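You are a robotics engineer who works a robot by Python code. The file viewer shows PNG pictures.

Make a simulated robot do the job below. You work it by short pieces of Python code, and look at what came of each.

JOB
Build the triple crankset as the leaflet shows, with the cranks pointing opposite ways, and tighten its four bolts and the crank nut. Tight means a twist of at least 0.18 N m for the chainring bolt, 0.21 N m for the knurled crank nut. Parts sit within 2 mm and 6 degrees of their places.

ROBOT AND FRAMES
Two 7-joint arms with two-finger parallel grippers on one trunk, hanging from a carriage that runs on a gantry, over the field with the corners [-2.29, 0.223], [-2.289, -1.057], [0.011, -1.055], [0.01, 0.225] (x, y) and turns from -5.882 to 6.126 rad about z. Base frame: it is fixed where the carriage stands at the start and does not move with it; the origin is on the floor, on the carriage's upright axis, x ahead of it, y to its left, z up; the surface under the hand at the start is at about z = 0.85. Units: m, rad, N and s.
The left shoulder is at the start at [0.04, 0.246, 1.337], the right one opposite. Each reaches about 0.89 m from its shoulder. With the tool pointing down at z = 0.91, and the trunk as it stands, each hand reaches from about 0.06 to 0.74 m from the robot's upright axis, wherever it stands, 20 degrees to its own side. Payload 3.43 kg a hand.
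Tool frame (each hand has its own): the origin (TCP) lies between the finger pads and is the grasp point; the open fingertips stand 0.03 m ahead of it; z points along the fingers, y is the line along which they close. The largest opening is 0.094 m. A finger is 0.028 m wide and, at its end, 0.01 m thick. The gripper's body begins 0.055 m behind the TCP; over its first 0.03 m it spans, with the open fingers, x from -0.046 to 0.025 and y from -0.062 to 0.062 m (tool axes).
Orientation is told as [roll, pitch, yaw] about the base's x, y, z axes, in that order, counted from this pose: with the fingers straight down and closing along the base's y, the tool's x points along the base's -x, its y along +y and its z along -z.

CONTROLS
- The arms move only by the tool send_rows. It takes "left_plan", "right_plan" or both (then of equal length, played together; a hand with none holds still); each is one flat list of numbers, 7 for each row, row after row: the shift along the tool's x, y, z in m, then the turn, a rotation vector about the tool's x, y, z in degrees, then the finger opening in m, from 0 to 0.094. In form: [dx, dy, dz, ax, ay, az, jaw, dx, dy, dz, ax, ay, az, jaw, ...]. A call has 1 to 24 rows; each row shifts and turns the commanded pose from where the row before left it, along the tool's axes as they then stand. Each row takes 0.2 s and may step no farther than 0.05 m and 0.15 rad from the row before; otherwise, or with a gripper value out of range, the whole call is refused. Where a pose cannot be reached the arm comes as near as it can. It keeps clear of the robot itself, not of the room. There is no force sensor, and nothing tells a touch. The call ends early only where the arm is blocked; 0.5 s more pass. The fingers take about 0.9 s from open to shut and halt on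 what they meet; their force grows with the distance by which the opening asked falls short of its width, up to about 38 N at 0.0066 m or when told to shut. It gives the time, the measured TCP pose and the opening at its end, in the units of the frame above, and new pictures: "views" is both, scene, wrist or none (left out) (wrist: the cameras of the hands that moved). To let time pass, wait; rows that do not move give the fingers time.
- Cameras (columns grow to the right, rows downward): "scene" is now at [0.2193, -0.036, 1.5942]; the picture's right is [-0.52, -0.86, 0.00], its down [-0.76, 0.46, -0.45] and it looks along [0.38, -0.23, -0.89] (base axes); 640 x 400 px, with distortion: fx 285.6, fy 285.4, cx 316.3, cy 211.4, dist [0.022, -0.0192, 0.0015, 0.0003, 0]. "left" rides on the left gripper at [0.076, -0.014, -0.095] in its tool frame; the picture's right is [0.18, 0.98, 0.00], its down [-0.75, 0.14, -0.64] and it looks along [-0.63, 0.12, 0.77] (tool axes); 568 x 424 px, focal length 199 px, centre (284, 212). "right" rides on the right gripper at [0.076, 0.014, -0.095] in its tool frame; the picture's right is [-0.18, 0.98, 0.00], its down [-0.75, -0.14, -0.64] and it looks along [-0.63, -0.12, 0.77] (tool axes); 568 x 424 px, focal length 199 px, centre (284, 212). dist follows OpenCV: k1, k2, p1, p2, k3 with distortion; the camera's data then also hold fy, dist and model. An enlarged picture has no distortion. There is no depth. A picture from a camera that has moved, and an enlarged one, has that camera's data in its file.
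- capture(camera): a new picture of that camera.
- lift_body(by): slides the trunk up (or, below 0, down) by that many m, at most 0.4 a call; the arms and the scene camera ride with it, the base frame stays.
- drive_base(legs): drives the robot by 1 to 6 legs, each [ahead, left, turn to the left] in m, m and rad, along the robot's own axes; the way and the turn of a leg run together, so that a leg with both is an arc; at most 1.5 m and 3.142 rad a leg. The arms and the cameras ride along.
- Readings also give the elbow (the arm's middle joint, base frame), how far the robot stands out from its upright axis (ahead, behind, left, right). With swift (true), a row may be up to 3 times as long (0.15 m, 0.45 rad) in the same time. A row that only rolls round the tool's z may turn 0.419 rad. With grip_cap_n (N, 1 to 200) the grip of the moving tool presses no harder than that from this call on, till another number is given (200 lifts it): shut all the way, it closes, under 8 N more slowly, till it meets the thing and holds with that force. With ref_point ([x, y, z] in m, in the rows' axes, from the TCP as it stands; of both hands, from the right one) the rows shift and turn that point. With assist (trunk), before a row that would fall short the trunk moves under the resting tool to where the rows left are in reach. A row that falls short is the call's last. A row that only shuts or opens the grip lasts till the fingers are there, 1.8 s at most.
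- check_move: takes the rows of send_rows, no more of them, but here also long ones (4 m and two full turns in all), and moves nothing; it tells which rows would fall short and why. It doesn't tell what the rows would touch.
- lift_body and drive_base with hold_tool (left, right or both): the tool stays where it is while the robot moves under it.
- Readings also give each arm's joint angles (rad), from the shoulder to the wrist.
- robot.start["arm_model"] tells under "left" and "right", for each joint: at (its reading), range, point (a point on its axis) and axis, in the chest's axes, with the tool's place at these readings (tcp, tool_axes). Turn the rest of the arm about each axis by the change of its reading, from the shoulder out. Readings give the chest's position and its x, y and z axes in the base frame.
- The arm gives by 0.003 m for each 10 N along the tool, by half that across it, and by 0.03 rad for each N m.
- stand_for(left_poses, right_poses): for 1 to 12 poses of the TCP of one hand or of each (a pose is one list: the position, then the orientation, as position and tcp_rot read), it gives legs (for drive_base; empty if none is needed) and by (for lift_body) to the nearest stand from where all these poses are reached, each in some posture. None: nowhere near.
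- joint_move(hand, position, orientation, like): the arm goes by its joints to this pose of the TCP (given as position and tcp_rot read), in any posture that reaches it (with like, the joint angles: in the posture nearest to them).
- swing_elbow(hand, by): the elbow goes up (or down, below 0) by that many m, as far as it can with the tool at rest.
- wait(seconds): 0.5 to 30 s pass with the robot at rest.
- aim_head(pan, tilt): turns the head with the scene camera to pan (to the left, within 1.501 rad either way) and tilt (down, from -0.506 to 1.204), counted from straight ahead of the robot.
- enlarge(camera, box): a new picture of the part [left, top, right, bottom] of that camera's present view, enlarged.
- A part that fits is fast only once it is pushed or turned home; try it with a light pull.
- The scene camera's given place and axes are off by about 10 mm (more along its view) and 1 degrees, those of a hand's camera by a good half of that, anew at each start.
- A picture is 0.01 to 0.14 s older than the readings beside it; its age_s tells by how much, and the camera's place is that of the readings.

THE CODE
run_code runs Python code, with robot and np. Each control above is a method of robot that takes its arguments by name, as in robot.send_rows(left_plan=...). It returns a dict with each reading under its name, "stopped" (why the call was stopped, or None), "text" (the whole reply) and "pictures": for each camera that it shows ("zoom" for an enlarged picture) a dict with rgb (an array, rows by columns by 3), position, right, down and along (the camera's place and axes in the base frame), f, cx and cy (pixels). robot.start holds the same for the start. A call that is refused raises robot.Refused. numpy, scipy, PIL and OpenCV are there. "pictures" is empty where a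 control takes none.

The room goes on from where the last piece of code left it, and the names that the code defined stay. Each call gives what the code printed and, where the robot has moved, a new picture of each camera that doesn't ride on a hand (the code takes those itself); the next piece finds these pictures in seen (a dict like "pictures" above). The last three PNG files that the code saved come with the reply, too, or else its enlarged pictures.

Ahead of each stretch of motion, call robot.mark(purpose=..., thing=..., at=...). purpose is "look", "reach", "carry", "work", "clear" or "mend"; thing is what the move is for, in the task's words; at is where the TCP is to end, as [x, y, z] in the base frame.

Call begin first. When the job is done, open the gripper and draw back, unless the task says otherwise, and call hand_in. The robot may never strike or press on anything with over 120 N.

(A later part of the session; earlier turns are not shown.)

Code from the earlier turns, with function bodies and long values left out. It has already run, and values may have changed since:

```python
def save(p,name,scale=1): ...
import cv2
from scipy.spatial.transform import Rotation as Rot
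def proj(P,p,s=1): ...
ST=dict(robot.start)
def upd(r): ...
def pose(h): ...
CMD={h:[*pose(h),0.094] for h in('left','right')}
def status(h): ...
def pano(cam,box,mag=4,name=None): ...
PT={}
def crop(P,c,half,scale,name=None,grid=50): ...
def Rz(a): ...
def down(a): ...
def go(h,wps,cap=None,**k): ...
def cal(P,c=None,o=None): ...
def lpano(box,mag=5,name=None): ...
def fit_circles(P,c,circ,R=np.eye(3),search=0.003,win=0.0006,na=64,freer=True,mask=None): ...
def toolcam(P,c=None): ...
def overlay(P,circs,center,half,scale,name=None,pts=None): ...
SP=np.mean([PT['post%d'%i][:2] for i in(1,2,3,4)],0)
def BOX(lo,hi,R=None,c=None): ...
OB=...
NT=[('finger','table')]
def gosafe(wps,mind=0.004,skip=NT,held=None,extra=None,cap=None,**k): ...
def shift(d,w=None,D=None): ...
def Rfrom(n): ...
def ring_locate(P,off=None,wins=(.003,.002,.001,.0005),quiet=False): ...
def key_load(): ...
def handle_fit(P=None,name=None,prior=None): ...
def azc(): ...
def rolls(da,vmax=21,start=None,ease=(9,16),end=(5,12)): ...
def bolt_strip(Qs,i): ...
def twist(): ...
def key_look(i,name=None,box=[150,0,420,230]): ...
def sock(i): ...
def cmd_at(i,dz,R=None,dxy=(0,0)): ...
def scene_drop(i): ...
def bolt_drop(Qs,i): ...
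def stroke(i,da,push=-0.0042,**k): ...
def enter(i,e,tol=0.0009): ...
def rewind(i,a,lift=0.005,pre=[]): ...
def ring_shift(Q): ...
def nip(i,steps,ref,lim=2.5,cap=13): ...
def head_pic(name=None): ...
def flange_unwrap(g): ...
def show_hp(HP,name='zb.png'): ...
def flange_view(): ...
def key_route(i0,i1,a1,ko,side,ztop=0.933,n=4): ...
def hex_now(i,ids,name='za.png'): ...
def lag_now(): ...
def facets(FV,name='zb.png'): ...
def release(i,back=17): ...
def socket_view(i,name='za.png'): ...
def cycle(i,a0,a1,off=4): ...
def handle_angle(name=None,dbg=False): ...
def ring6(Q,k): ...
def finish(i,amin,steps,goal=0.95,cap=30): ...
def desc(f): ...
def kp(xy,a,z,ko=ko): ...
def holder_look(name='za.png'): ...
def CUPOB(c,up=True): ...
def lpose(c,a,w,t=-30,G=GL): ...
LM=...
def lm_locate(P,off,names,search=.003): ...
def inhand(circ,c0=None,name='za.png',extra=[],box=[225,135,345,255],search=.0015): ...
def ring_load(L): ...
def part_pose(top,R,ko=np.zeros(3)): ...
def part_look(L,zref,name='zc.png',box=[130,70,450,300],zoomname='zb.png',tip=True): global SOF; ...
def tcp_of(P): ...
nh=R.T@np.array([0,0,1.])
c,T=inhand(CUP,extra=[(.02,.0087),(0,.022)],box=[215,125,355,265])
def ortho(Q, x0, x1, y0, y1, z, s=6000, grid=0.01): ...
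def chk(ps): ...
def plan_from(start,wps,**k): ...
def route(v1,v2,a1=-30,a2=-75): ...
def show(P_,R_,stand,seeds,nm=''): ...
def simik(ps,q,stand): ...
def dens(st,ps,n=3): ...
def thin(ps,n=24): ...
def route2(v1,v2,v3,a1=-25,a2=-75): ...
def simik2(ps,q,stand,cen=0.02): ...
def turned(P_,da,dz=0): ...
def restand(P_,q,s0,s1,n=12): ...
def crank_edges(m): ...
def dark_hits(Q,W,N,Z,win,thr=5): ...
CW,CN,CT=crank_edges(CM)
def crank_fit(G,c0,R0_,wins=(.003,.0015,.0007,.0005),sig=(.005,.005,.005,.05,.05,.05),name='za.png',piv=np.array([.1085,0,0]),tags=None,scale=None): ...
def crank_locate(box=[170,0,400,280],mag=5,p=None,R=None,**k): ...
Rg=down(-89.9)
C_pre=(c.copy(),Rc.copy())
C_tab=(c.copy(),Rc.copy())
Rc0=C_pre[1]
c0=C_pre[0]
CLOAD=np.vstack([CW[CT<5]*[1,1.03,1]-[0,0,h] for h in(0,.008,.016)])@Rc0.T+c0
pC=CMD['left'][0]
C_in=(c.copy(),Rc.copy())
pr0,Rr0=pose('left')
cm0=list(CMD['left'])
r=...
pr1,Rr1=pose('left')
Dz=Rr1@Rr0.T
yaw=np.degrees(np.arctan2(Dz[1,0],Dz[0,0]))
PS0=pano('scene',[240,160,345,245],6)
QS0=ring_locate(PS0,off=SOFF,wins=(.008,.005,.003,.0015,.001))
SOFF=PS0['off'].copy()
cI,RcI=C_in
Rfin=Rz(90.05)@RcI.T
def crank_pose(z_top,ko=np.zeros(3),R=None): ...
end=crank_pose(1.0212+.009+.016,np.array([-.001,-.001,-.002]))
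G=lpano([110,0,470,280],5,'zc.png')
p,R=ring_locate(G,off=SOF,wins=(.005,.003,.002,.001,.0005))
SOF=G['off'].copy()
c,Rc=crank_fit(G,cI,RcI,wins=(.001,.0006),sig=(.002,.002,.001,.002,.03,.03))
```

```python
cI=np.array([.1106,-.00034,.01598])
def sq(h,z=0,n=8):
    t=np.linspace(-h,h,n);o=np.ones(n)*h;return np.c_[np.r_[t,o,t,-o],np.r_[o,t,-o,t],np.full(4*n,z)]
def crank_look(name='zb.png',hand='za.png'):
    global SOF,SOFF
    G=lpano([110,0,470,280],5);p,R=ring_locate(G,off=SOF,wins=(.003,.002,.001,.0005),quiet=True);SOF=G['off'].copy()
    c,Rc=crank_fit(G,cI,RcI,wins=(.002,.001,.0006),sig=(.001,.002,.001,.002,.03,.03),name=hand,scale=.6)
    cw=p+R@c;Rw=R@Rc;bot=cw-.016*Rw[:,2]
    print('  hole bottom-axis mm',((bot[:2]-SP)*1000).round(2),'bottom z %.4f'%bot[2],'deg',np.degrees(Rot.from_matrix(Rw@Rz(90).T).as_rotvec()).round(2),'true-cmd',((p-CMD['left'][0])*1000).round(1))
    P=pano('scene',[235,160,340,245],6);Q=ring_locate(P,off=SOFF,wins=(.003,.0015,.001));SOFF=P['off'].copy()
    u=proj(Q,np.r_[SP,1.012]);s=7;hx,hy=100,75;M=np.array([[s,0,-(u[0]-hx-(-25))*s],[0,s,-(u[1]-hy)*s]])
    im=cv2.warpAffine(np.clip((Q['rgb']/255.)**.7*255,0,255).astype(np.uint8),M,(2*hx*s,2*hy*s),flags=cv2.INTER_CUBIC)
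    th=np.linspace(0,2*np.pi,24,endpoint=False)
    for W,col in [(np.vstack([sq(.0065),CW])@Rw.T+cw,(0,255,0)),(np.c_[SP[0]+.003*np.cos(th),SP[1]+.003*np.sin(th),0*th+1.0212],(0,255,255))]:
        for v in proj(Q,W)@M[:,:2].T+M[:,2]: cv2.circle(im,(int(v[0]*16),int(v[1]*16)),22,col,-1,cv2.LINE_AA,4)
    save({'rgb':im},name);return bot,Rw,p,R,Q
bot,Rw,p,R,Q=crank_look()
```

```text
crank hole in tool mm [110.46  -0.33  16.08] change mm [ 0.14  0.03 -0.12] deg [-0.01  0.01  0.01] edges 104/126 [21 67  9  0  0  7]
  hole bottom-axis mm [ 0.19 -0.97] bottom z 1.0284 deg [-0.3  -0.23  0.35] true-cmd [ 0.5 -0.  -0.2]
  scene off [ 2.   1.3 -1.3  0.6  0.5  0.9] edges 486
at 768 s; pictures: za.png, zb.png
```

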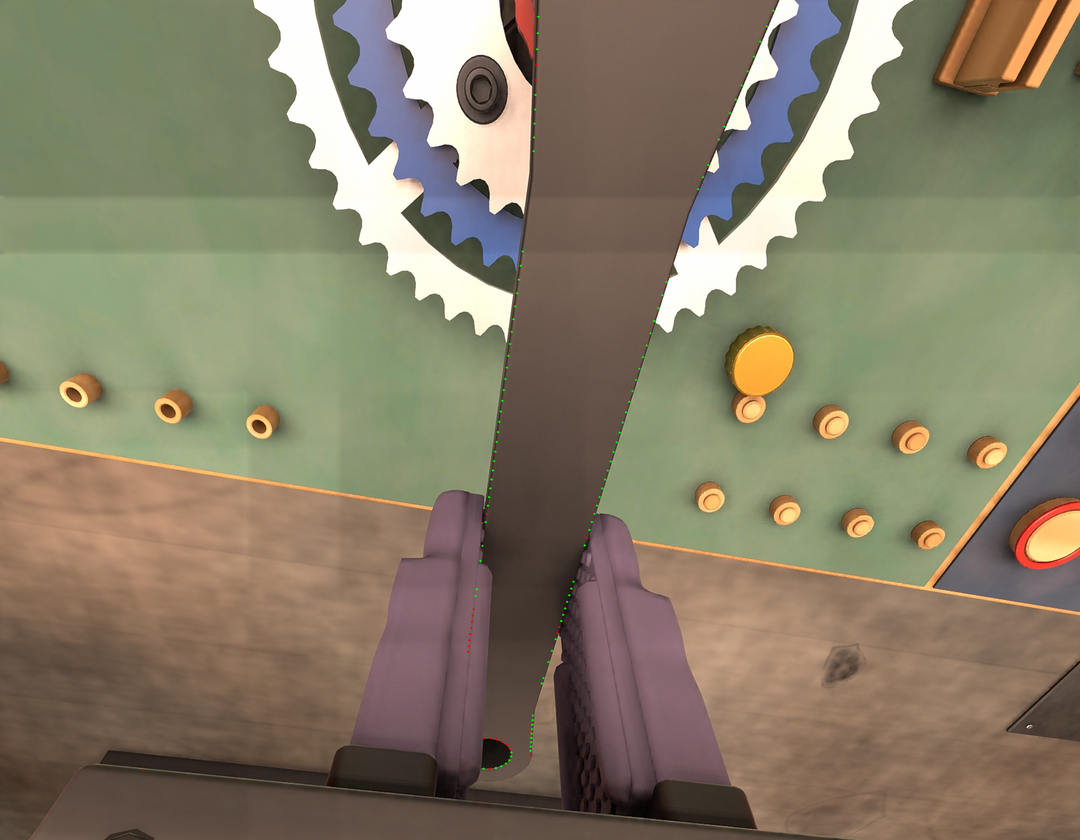

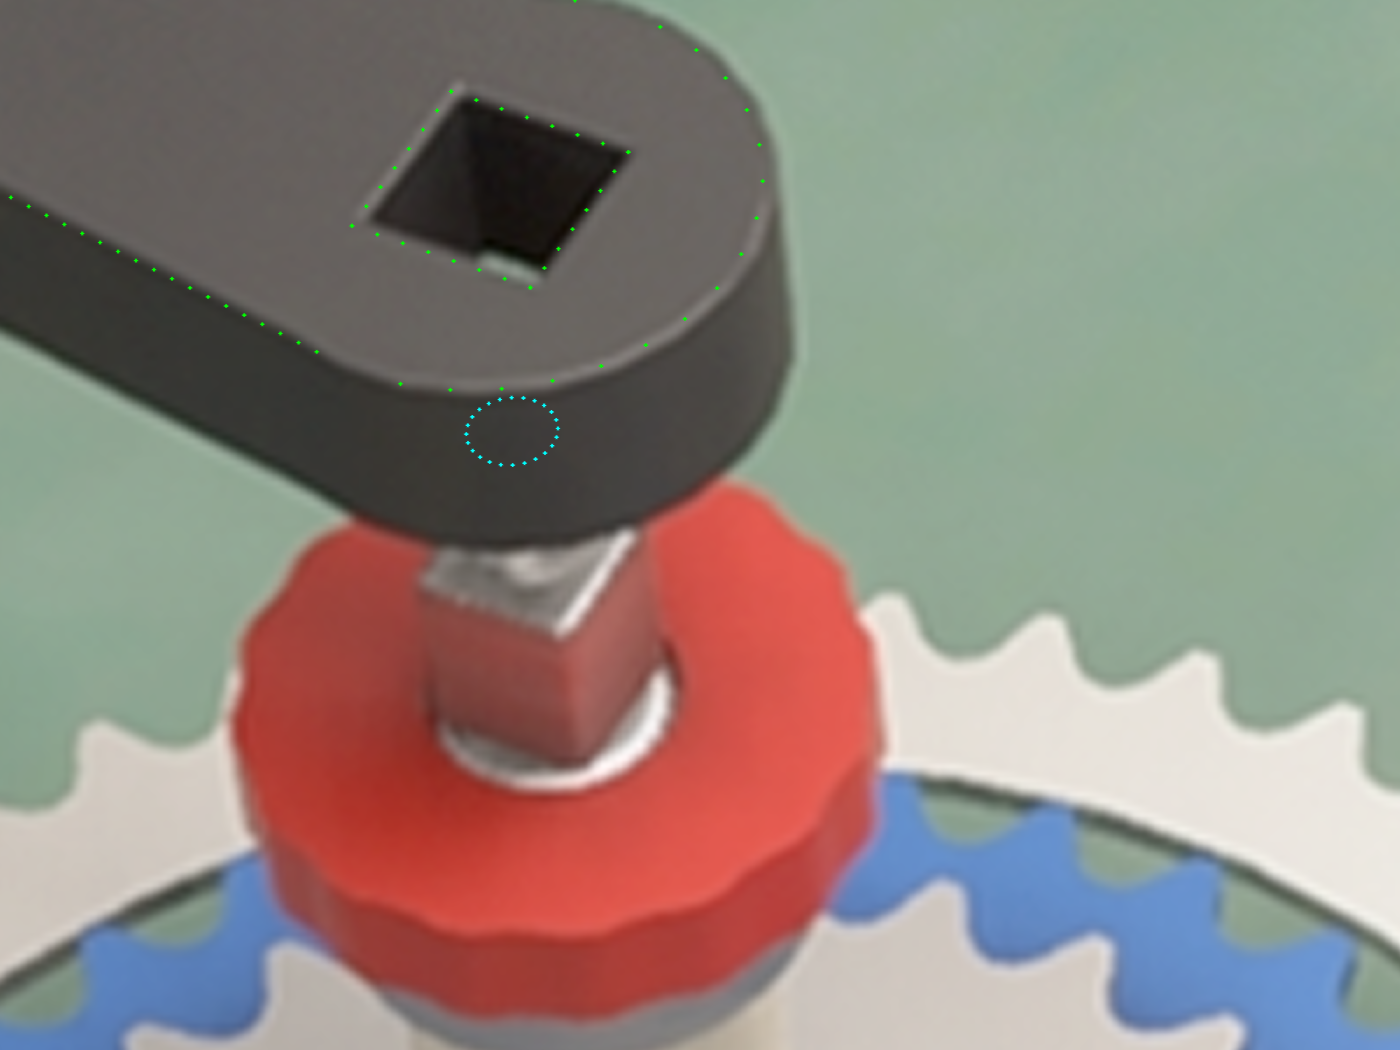

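```python
def crank_move(d,rot=(0,0,0),w=None):
    p,R,j=CMD['left'];h=p+R@cI;R2=Rot.from_rotvec(np.radians(rot)).as_matrix()@R
    return (h+np.array(d)-R2@cI,R2,j if w is None else w)
go('left',[crank_move([-.0001,.0009,-.0166],(.2,.15,-.25))],v=.010,vend=.003)
bot,Rw,p,R,Q=crank_look()
```

```text
left t 769.5 pos [ 0.6253 -0.0491  1.043 ] rpy deg [-0.1  0.  89.8] w 0.0211 | err mm [ 2.5  0.5 -1.1] deg [-0.33 -0.36  0.11] q [0.01, 2.335, -1.386, 1.901, -0.157, 0.436, -2.124] stop None
  crank hole in tool mm [110.46  -0.32  16.12] change mm [ 0.14  0.03 -0.06] deg [-0.01 -0.04  0.01] edges 101/122 [22 63  9  0  0  7]
  hole bottom-axis mm [0.34 0.43] bottom z 1.0121 deg [-0.18 -0.24 -0.13] true-cmd [ 1.2  0.5 -0.1]
  scene off [ 2.   1.4 -1.2  0.5  0.4  0.9] edges 482
at 770 s; pictures: scene, za.png, zb.png
```

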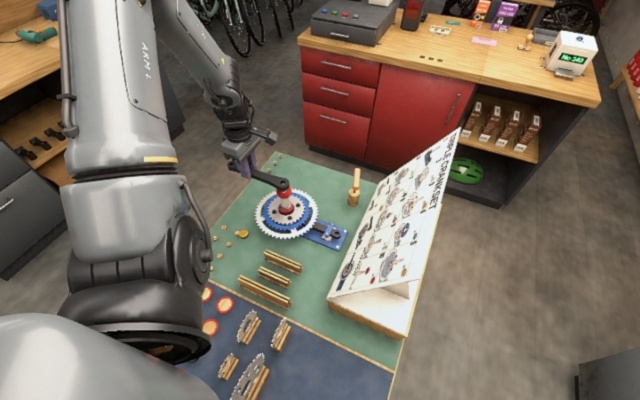

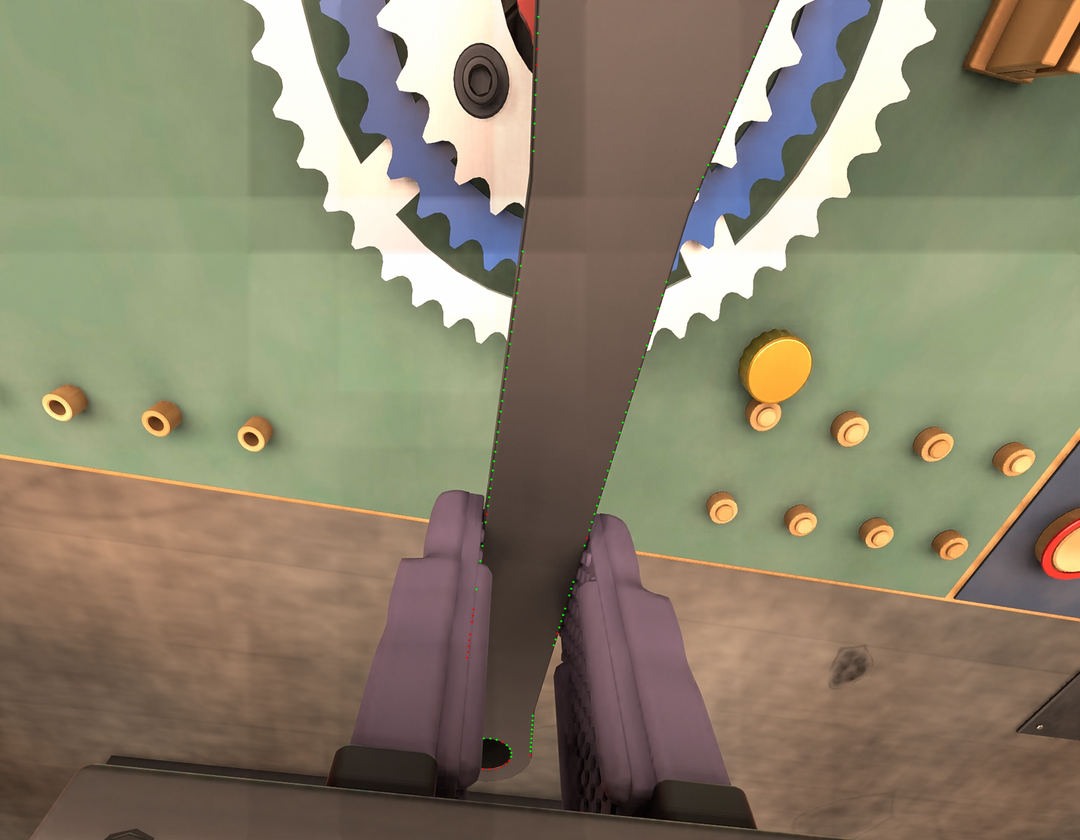

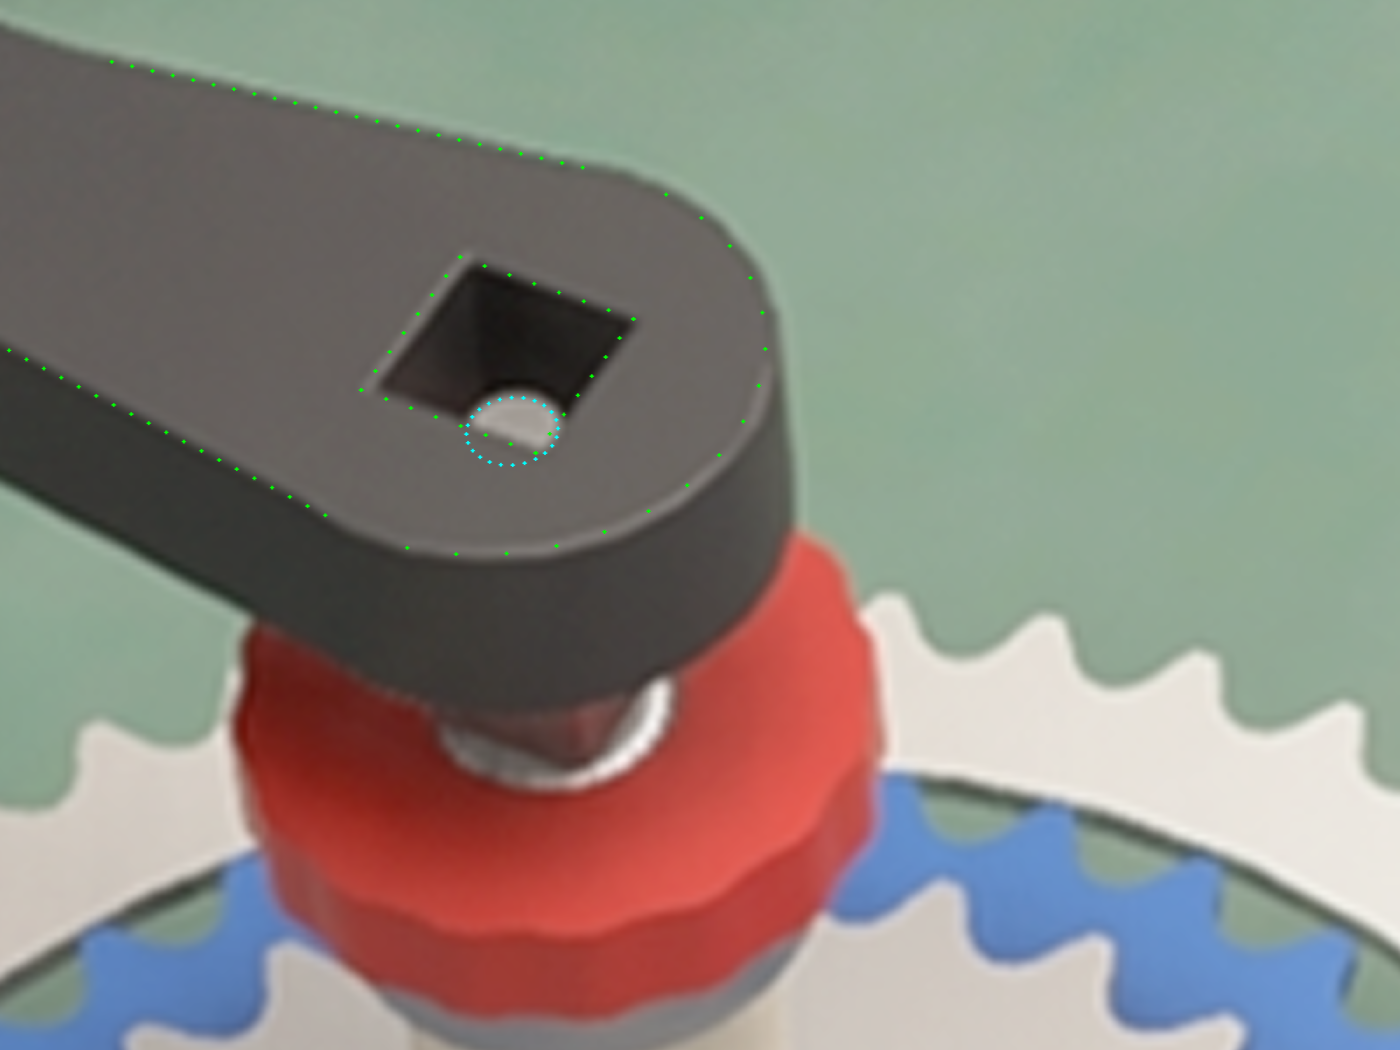

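```python
go('left',[crank_move([-.0001,-.0002,-.007])],v=.004,vend=.002)
bot,Rw,p,R,Q=crank_look()
```

```text
left t 770.6 pos [ 0.6251 -0.0491  1.0385] rpy deg [-0.1  0.  89.8] w 0.0211 | err mm [2.4 0.7 1.4] deg [-0.33 -0.36  0.11] q [0.009, 2.318, -1.388, 1.897, -0.155, 0.424, -2.124] stop None
  crank hole in tool mm [110.52  -0.32  16.08] change mm [ 0.08  0.01 -0.04] deg [-0.01 -0.03 -0.  ] edges 104/129 [21 68  9  0  0  6]
  hole bottom-axis mm [-0.04  0.38] bottom z 1.0058 deg [-0.27 -0.24 -0.06] true-cmd [0.8 0.7 0.4]
  scene off [ 2.   1.3 -1.3  0.7  0.5  1. ] edges 484
at 771 s; pictures: scene, za.png, zb.png
```

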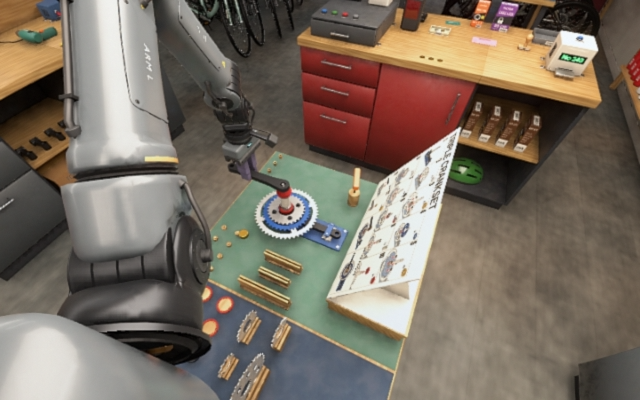

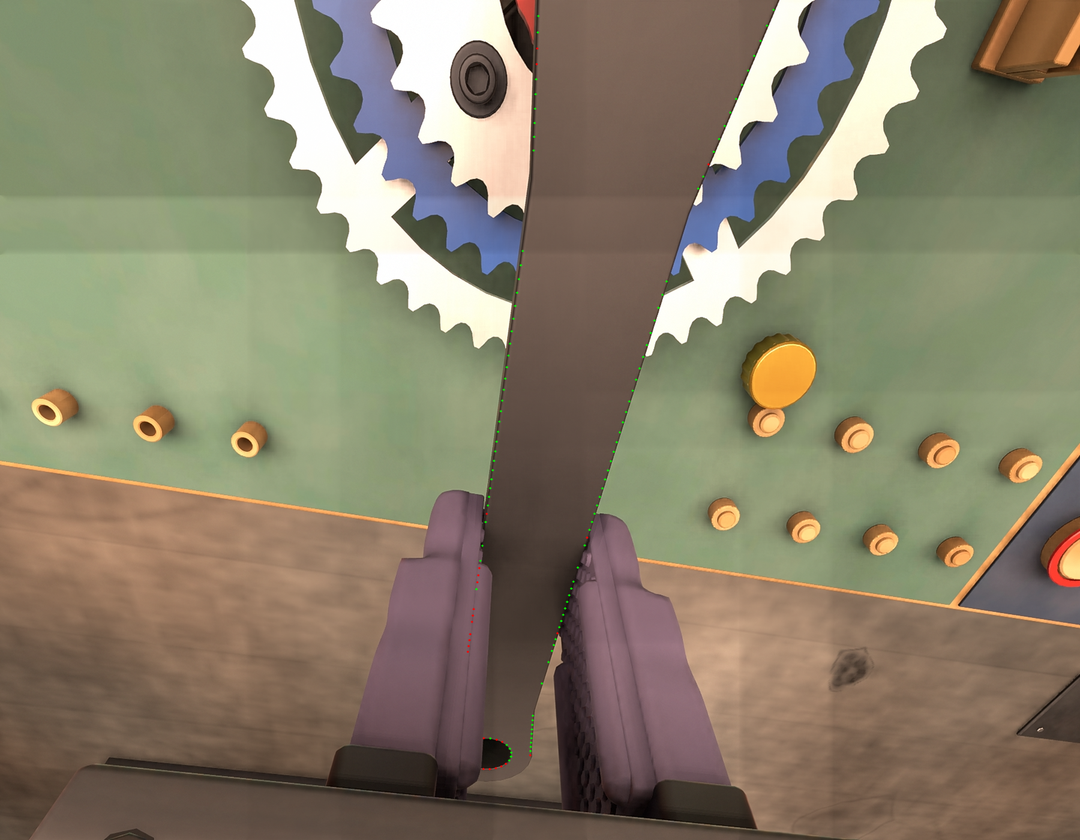

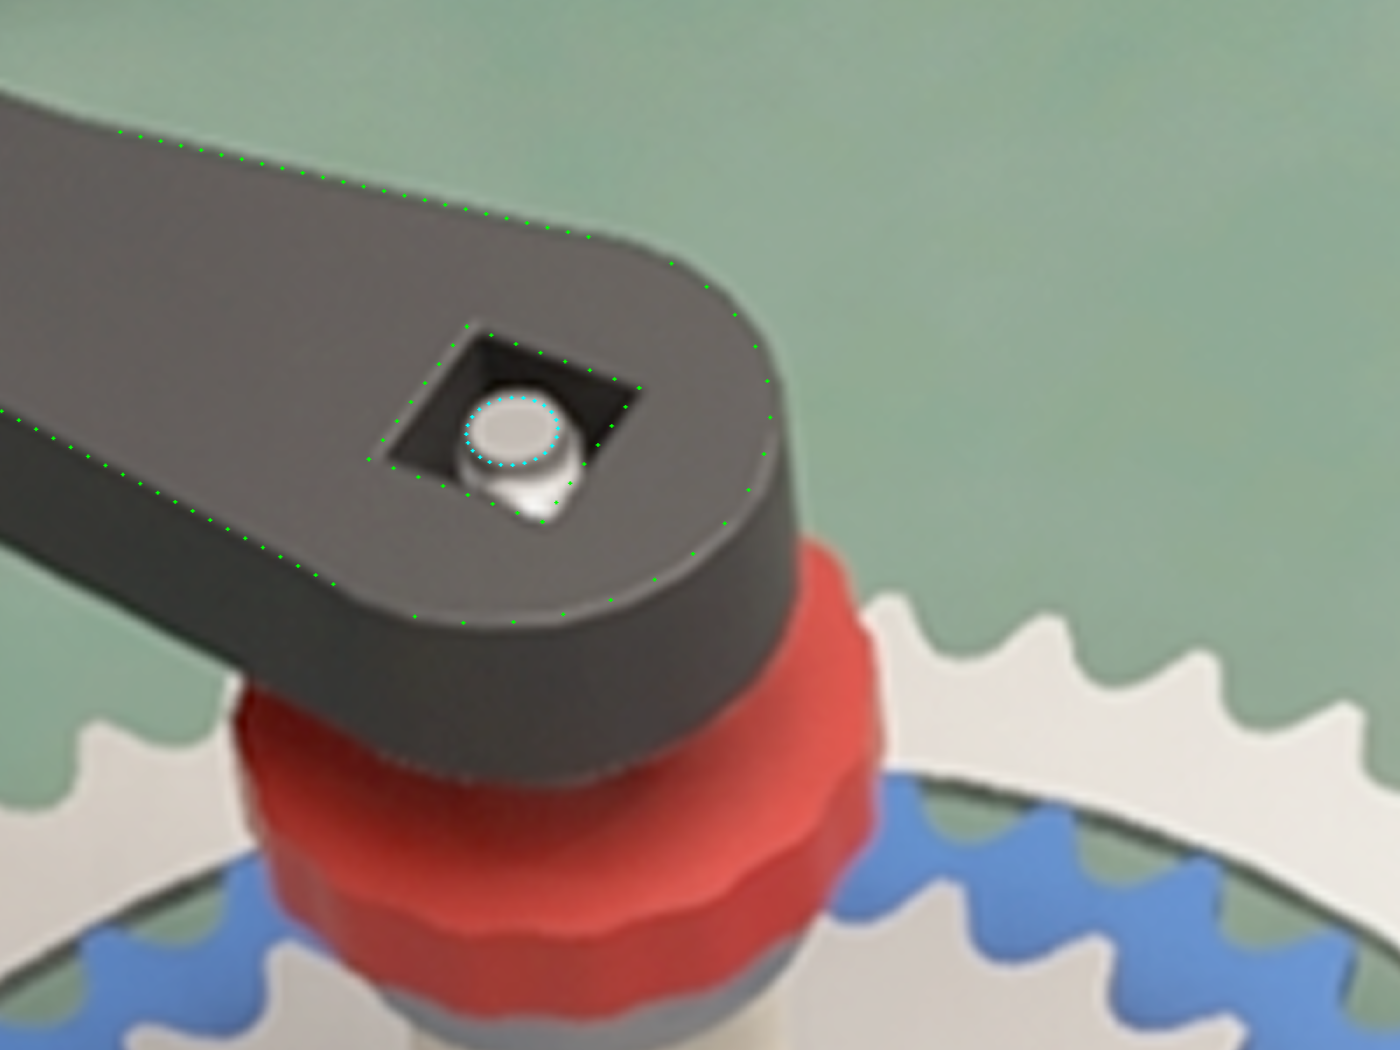

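```python
go('left',[crank_move([0,-.0001,-.0117])],v=.004,vend=.002)
bot,Rw,p,R,Q=crank_look()
```

```text
left t 772.0 pos [ 0.6242 -0.0493  1.0263] rpy deg [-0.1  0.2 89.8] w 0.0211 | err mm [1.5 0.6 0.9] deg [-0.56 -0.42  0.11] q [0.009, 2.288, -1.393, 1.887, -0.147, 0.407, -2.124] stop None
  crank hole in tool mm [110.47  -0.27  15.89] change mm [ 0.13  0.02 -0.05] deg [-0.01  0.07 -0.03] edges 101/122 [22 63  9  0  0  7]
  hole bottom-axis mm [-0.15  0.41] bottom z 0.9949 deg [-0.59 -0.35 -0.07] true-cmd [0.6 1.  0.6]
  scene off [ 2.   1.2 -1.4  0.8  0.6  1. ] edges 479
at 772 s; pictures: scene, za.png, zb.png
```

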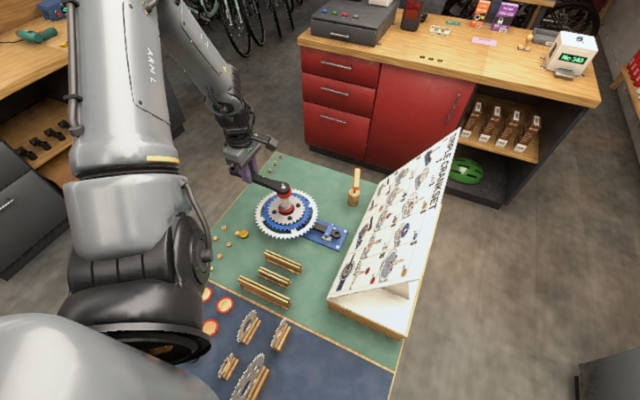

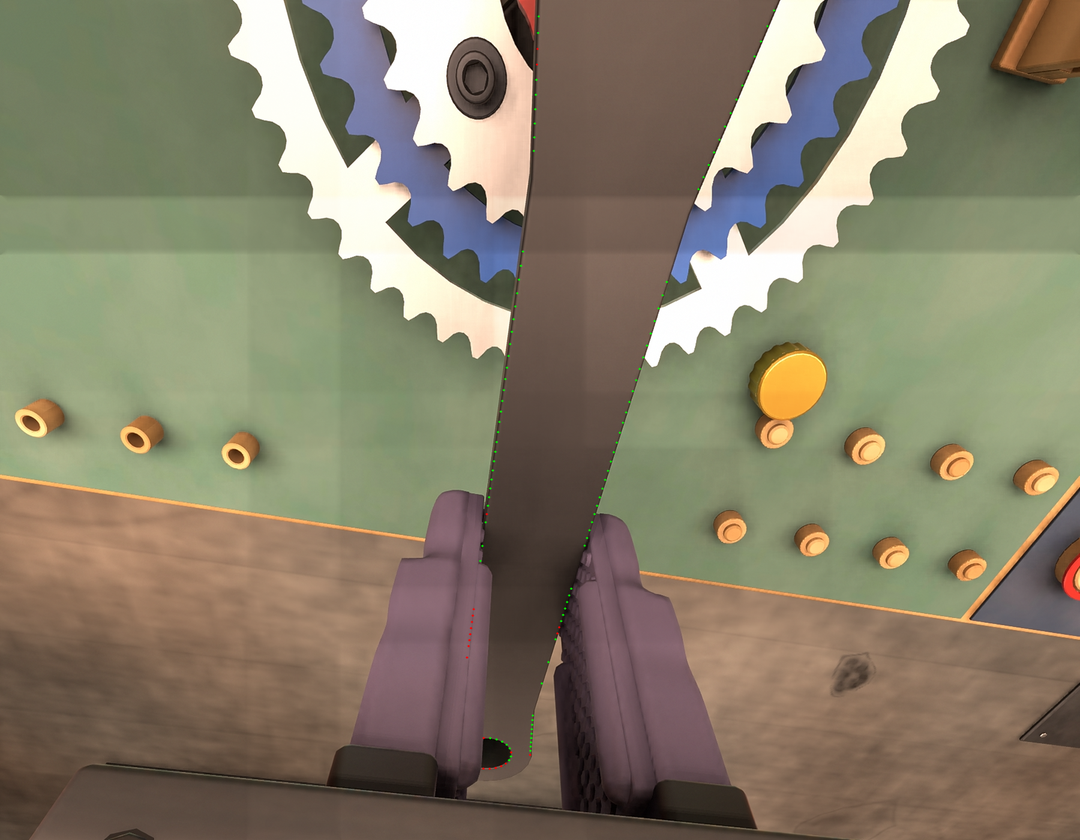

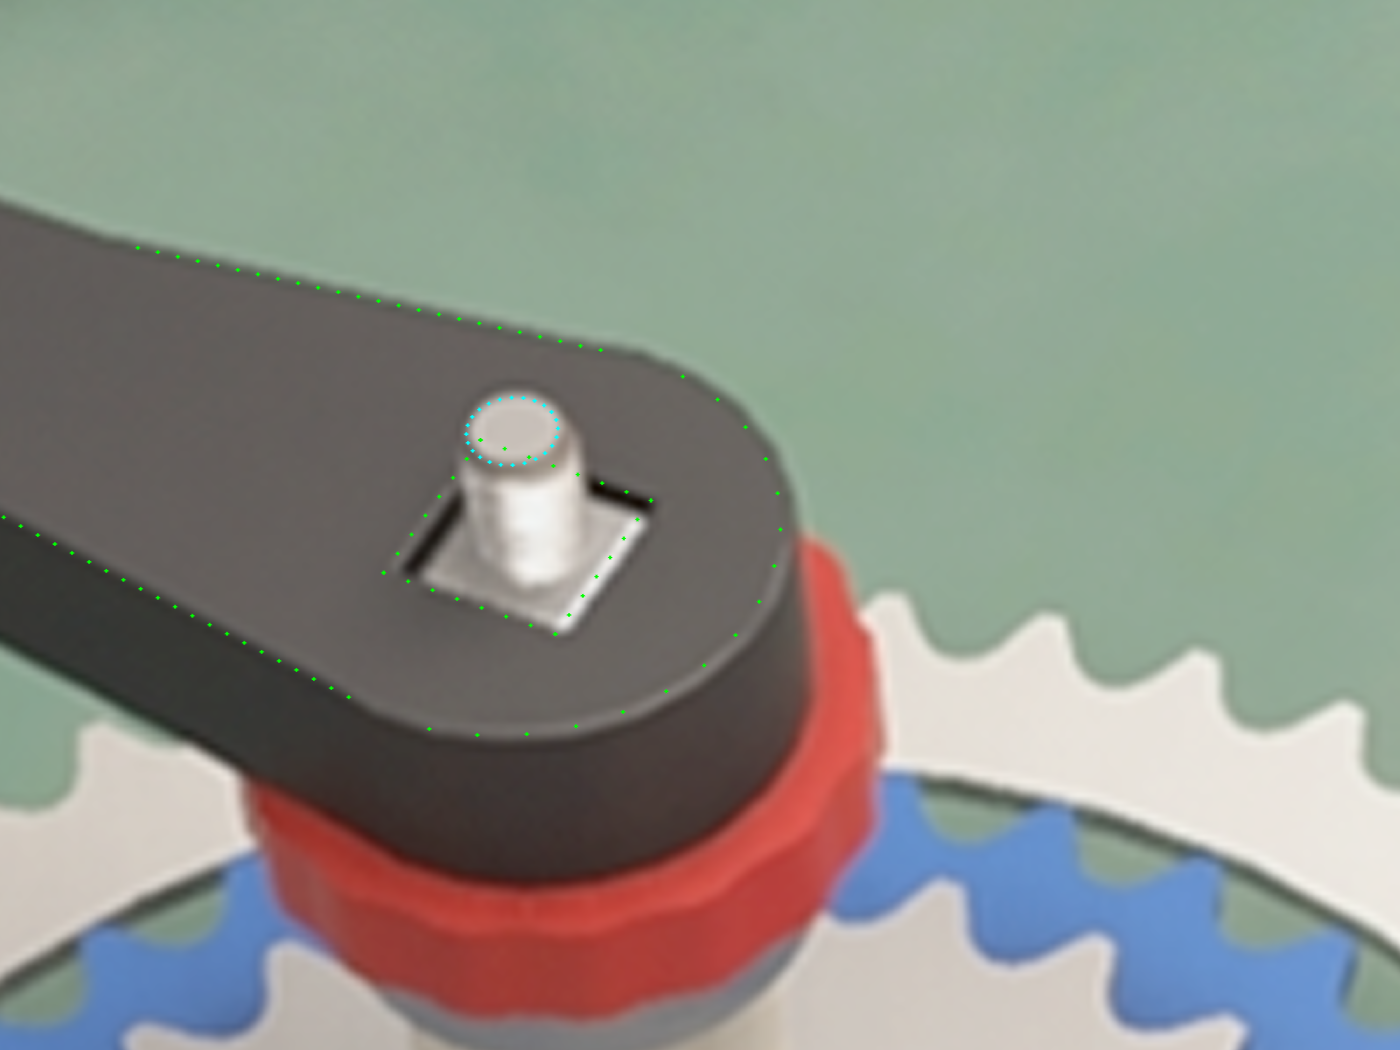

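```python
robot.mark(purpose='clear',thing='left crank',at=list(CMD['left'][0]+[0,0,.04]))
go('left',[shift([0,0,.0008],w=.038)],ease=False,cap=20)
G=lpano([110,0,470,280],5);p,R=ring_locate(G,off=SOF,wins=(.003,.002,.001,.0005));SOF=G['off'].copy();Q=cal(G)
c,Rc=crank_fit(G,cI,RcI,wins=(.005,.003,.0015,.0006),sig=(.001,.003,.005,.005,.05,.05),scale=.6)
cw=p+R@c;Rw=R@Rc;print('hole',(cw[:2]-SP)*1000,cw[2],np.degrees(Rot.from_matrix(Rw@Rz(90).T).as_rotvec()))
cn,rs,rms,q=fit_circles(Q,PT['nut'],[(.0133,0)],search=.002);print(cn,rs,q)
overlay(Q,[(cn,rs[0],(0,255,255)),(cn-[0,0,.0126],.0145,(0,255,0))],cn,110,4,'zb.png')
P=pano('scene',[225,145,330,230],6);crop(P,proj(P,np.r_[SP[0],SP[1]+.06,1.0]),(230,150),3,'zc.png');
```

```text
left t 772.7 pos [ 0.6242 -0.0497  1.0261] rpy deg [ 0.1 -0.1 89.8] w 0.0378 | err mm [ 1.5  0.2 -0.1] deg [-0.21 -0.25  0.11] q [0.002, 2.288, -1.386, 1.887, -0.155, 0.407, -2.122] stop None
  true tcp [ 0.6232 -0.0494  1.0257] - cmd mm [ 0.49  0.55 -0.56] deg [-0.42 -0.27  0.24] edges 176/194
  crank hole in tool mm [109.46  -0.37  14.45] change mm [ 0.94  0.08 -5.04] deg [-0.15  3.48  0.07] edges 136/145 [26 95 15  0  0  0]
hole [-0.1564  1.2602] 1.011412416457353 [-3.6979 -0.2736  0.0996]
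[ 0.5132 -0.0659  0.8636] [0.0131] 0.953125
at 773 s; pictures: scene, za.png, zb.png, zc.png
```

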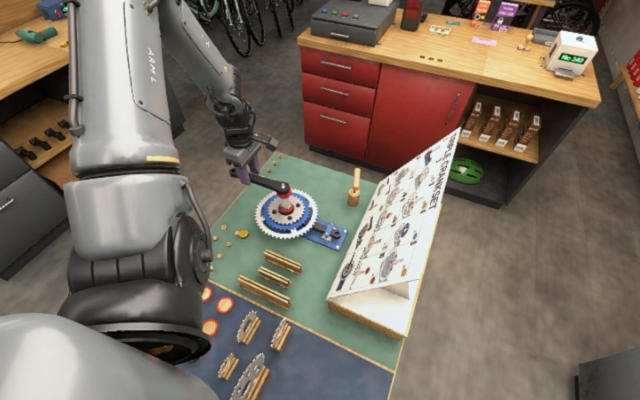

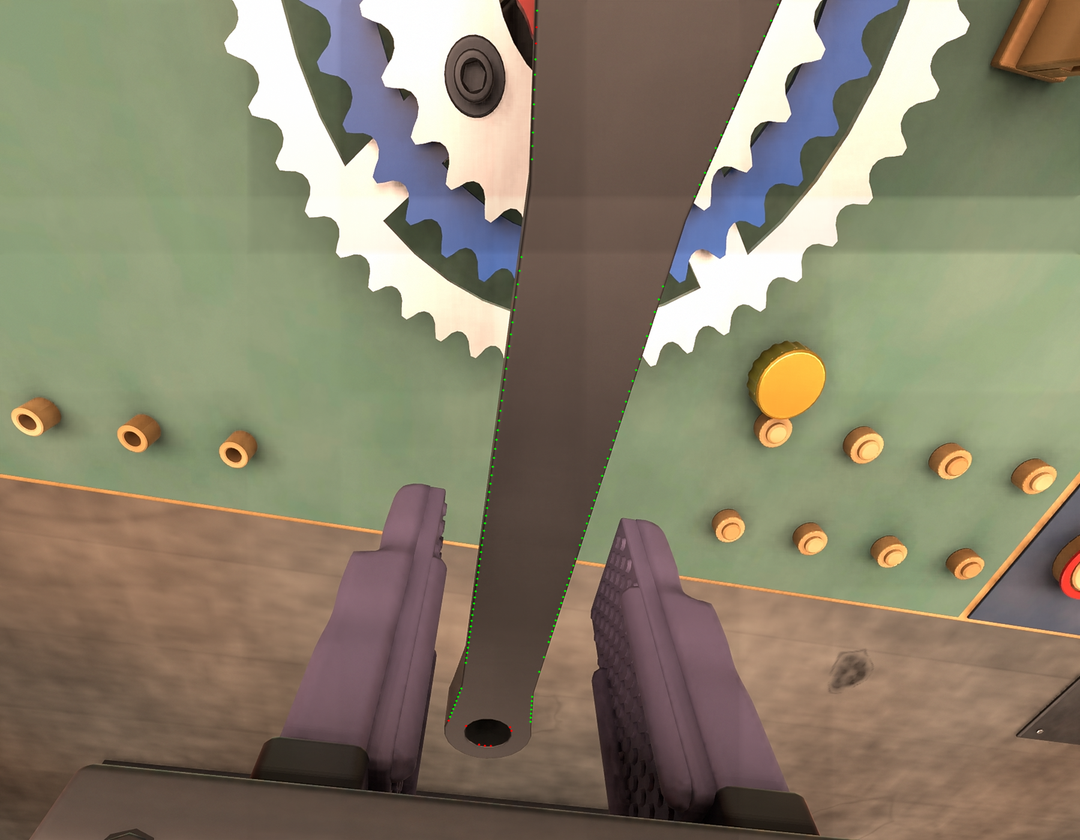

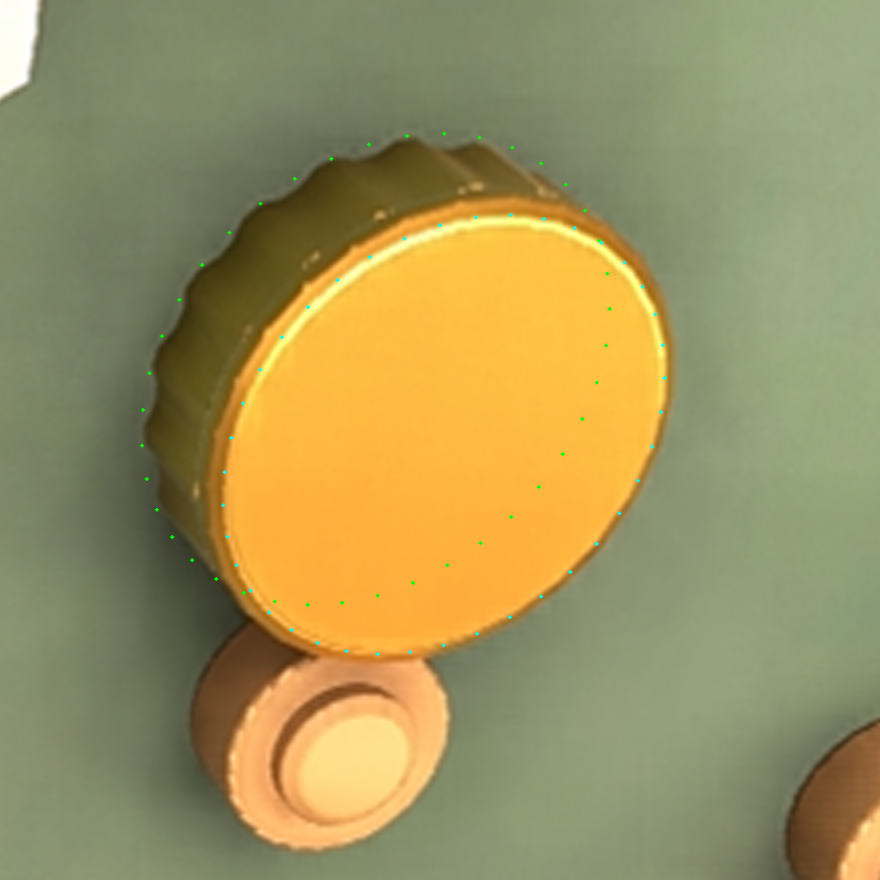

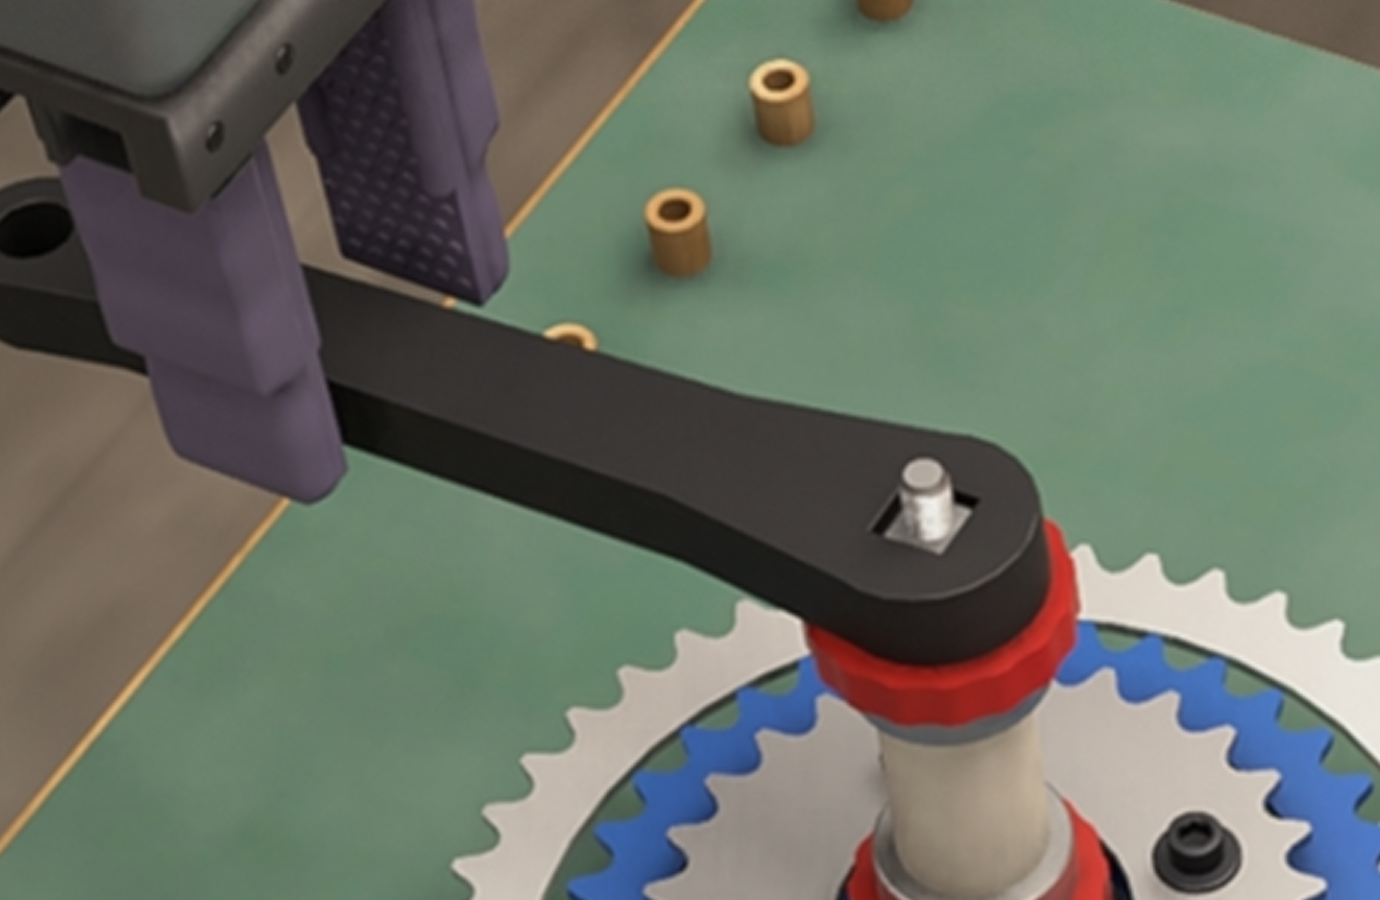

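```python
OB['crankseat']=BOX([SP[0]-.018,SP[1]-.018,.985],[SP[0]+.018,SP[1]+.184,1.0125])
NUT=np.array([.5132,-.0659,.8636])
p0,R0,_=CMD['left'];Rn=down(105)
kn=np.array([-.001,-.0005,-.0005])
gN=np.r_[NUT[:2],.8830]
hov=(gN+kn+[0,0,.035],Rn,.042)
wps=[(p0+[0,0,.034],down(-85),.04),(np.array([.575,-.056,1.062]),down(-25),.04),(np.array([.525,-.064,1.03]),down(45),.042),(np.array([.5125,-.066,.965]),down(95),.042),hov]
robot.mark(purpose='reach',thing='crank nut',at=list(gN))
gosafe(wps,blend=.025,w=.148)
G=lpano([130,0,450,280],5,'zc.png');T=toolcam(G);p,R=pose('left');nh=R.T@np.array([0,0,1.])
c,rs,rms,q=fit_circles(T,R.T@(NUT-p),[(.0131,0)],R=Rfrom(nh),search=.004)
overlay(T,[(c,rs[0],(0,255,255),Rfrom(nh)),(c-nh*.0126,.0145,(0,255,0),Rfrom(nh))],c,130,3.5,'za.png');print(c*1000,rs,q)
```

```text
clearance mm: finger/crankseat -0.1@0, finger/bigseat 17.4@50, finger/nut 24.0@53, finger/pB1 29.2@53
Traceback (most recent call last):
  File "code307", line 9, in <module>
    gosafe(wps,blend=.025,w=.148)
    ~~~~~~^^^^^^^^^^^^^^^^^^^^^^^
  File "code33", line 8, in gosafe
    assert d>mind,'too close'
           ^^^^^^
AssertionError: too close
at 773 s; pictures: none, as the robot has not moved
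```

```python
b1_=BOX([SP[0]-.018,SP[1]-.018,.994],[SP[0]+.018,SP[1]+.04,1.0125]);b2_=BOX([SP[0]-.0125,SP[1]+.04,.983],[SP[0]+.0125,SP[1]+.184,1.0115])
OB['crankseat']=lambda X:np.minimum(b1_(X),b2_(X))
wps[0]=(p0+[0,0,.036],down(-88),.04)
gosafe(wps,blend=.02,w=.148)
G=lpano([130,0,450,280],5,'zc.png');T=toolcam(G);p,R=pose('left');nh=R.T@np.array([0,0,1.])
c,rs,rms,q=fit_circles(T,R.T@(NUT-p),[(.0131,0)],R=Rfrom(nh),search=.004)
overlay(T,[(c,rs[0],(0,255,255),Rfrom(nh)),(c-nh*.0126,.0145,(0,255,0),Rfrom(nh))],c,130,3.5,'za.png');print(c*1000,rs,q)
```

```text
clearance mm: finger/crankseat 5.6@0, finger/bigseat 17.4@50, finger/nut 24.0@53, finger/pB1 29.2@53
left t 778.9 pos [ 0.5145 -0.0663  0.918 ] rpy deg [  0.1  -0.3 -74.9] w 0.0422 | err mm [2.3 0.1 0.5] deg [-0.3  -0.2   0.11] q [0.703, 2.126, -1.878, 2.066, -0.429, -0.033, 1.063] stop None
[ 0.5675  0.8389 54.3994] [0.0132] 0.796875
at 779 s; pictures: scene, zc.png, za.png
```

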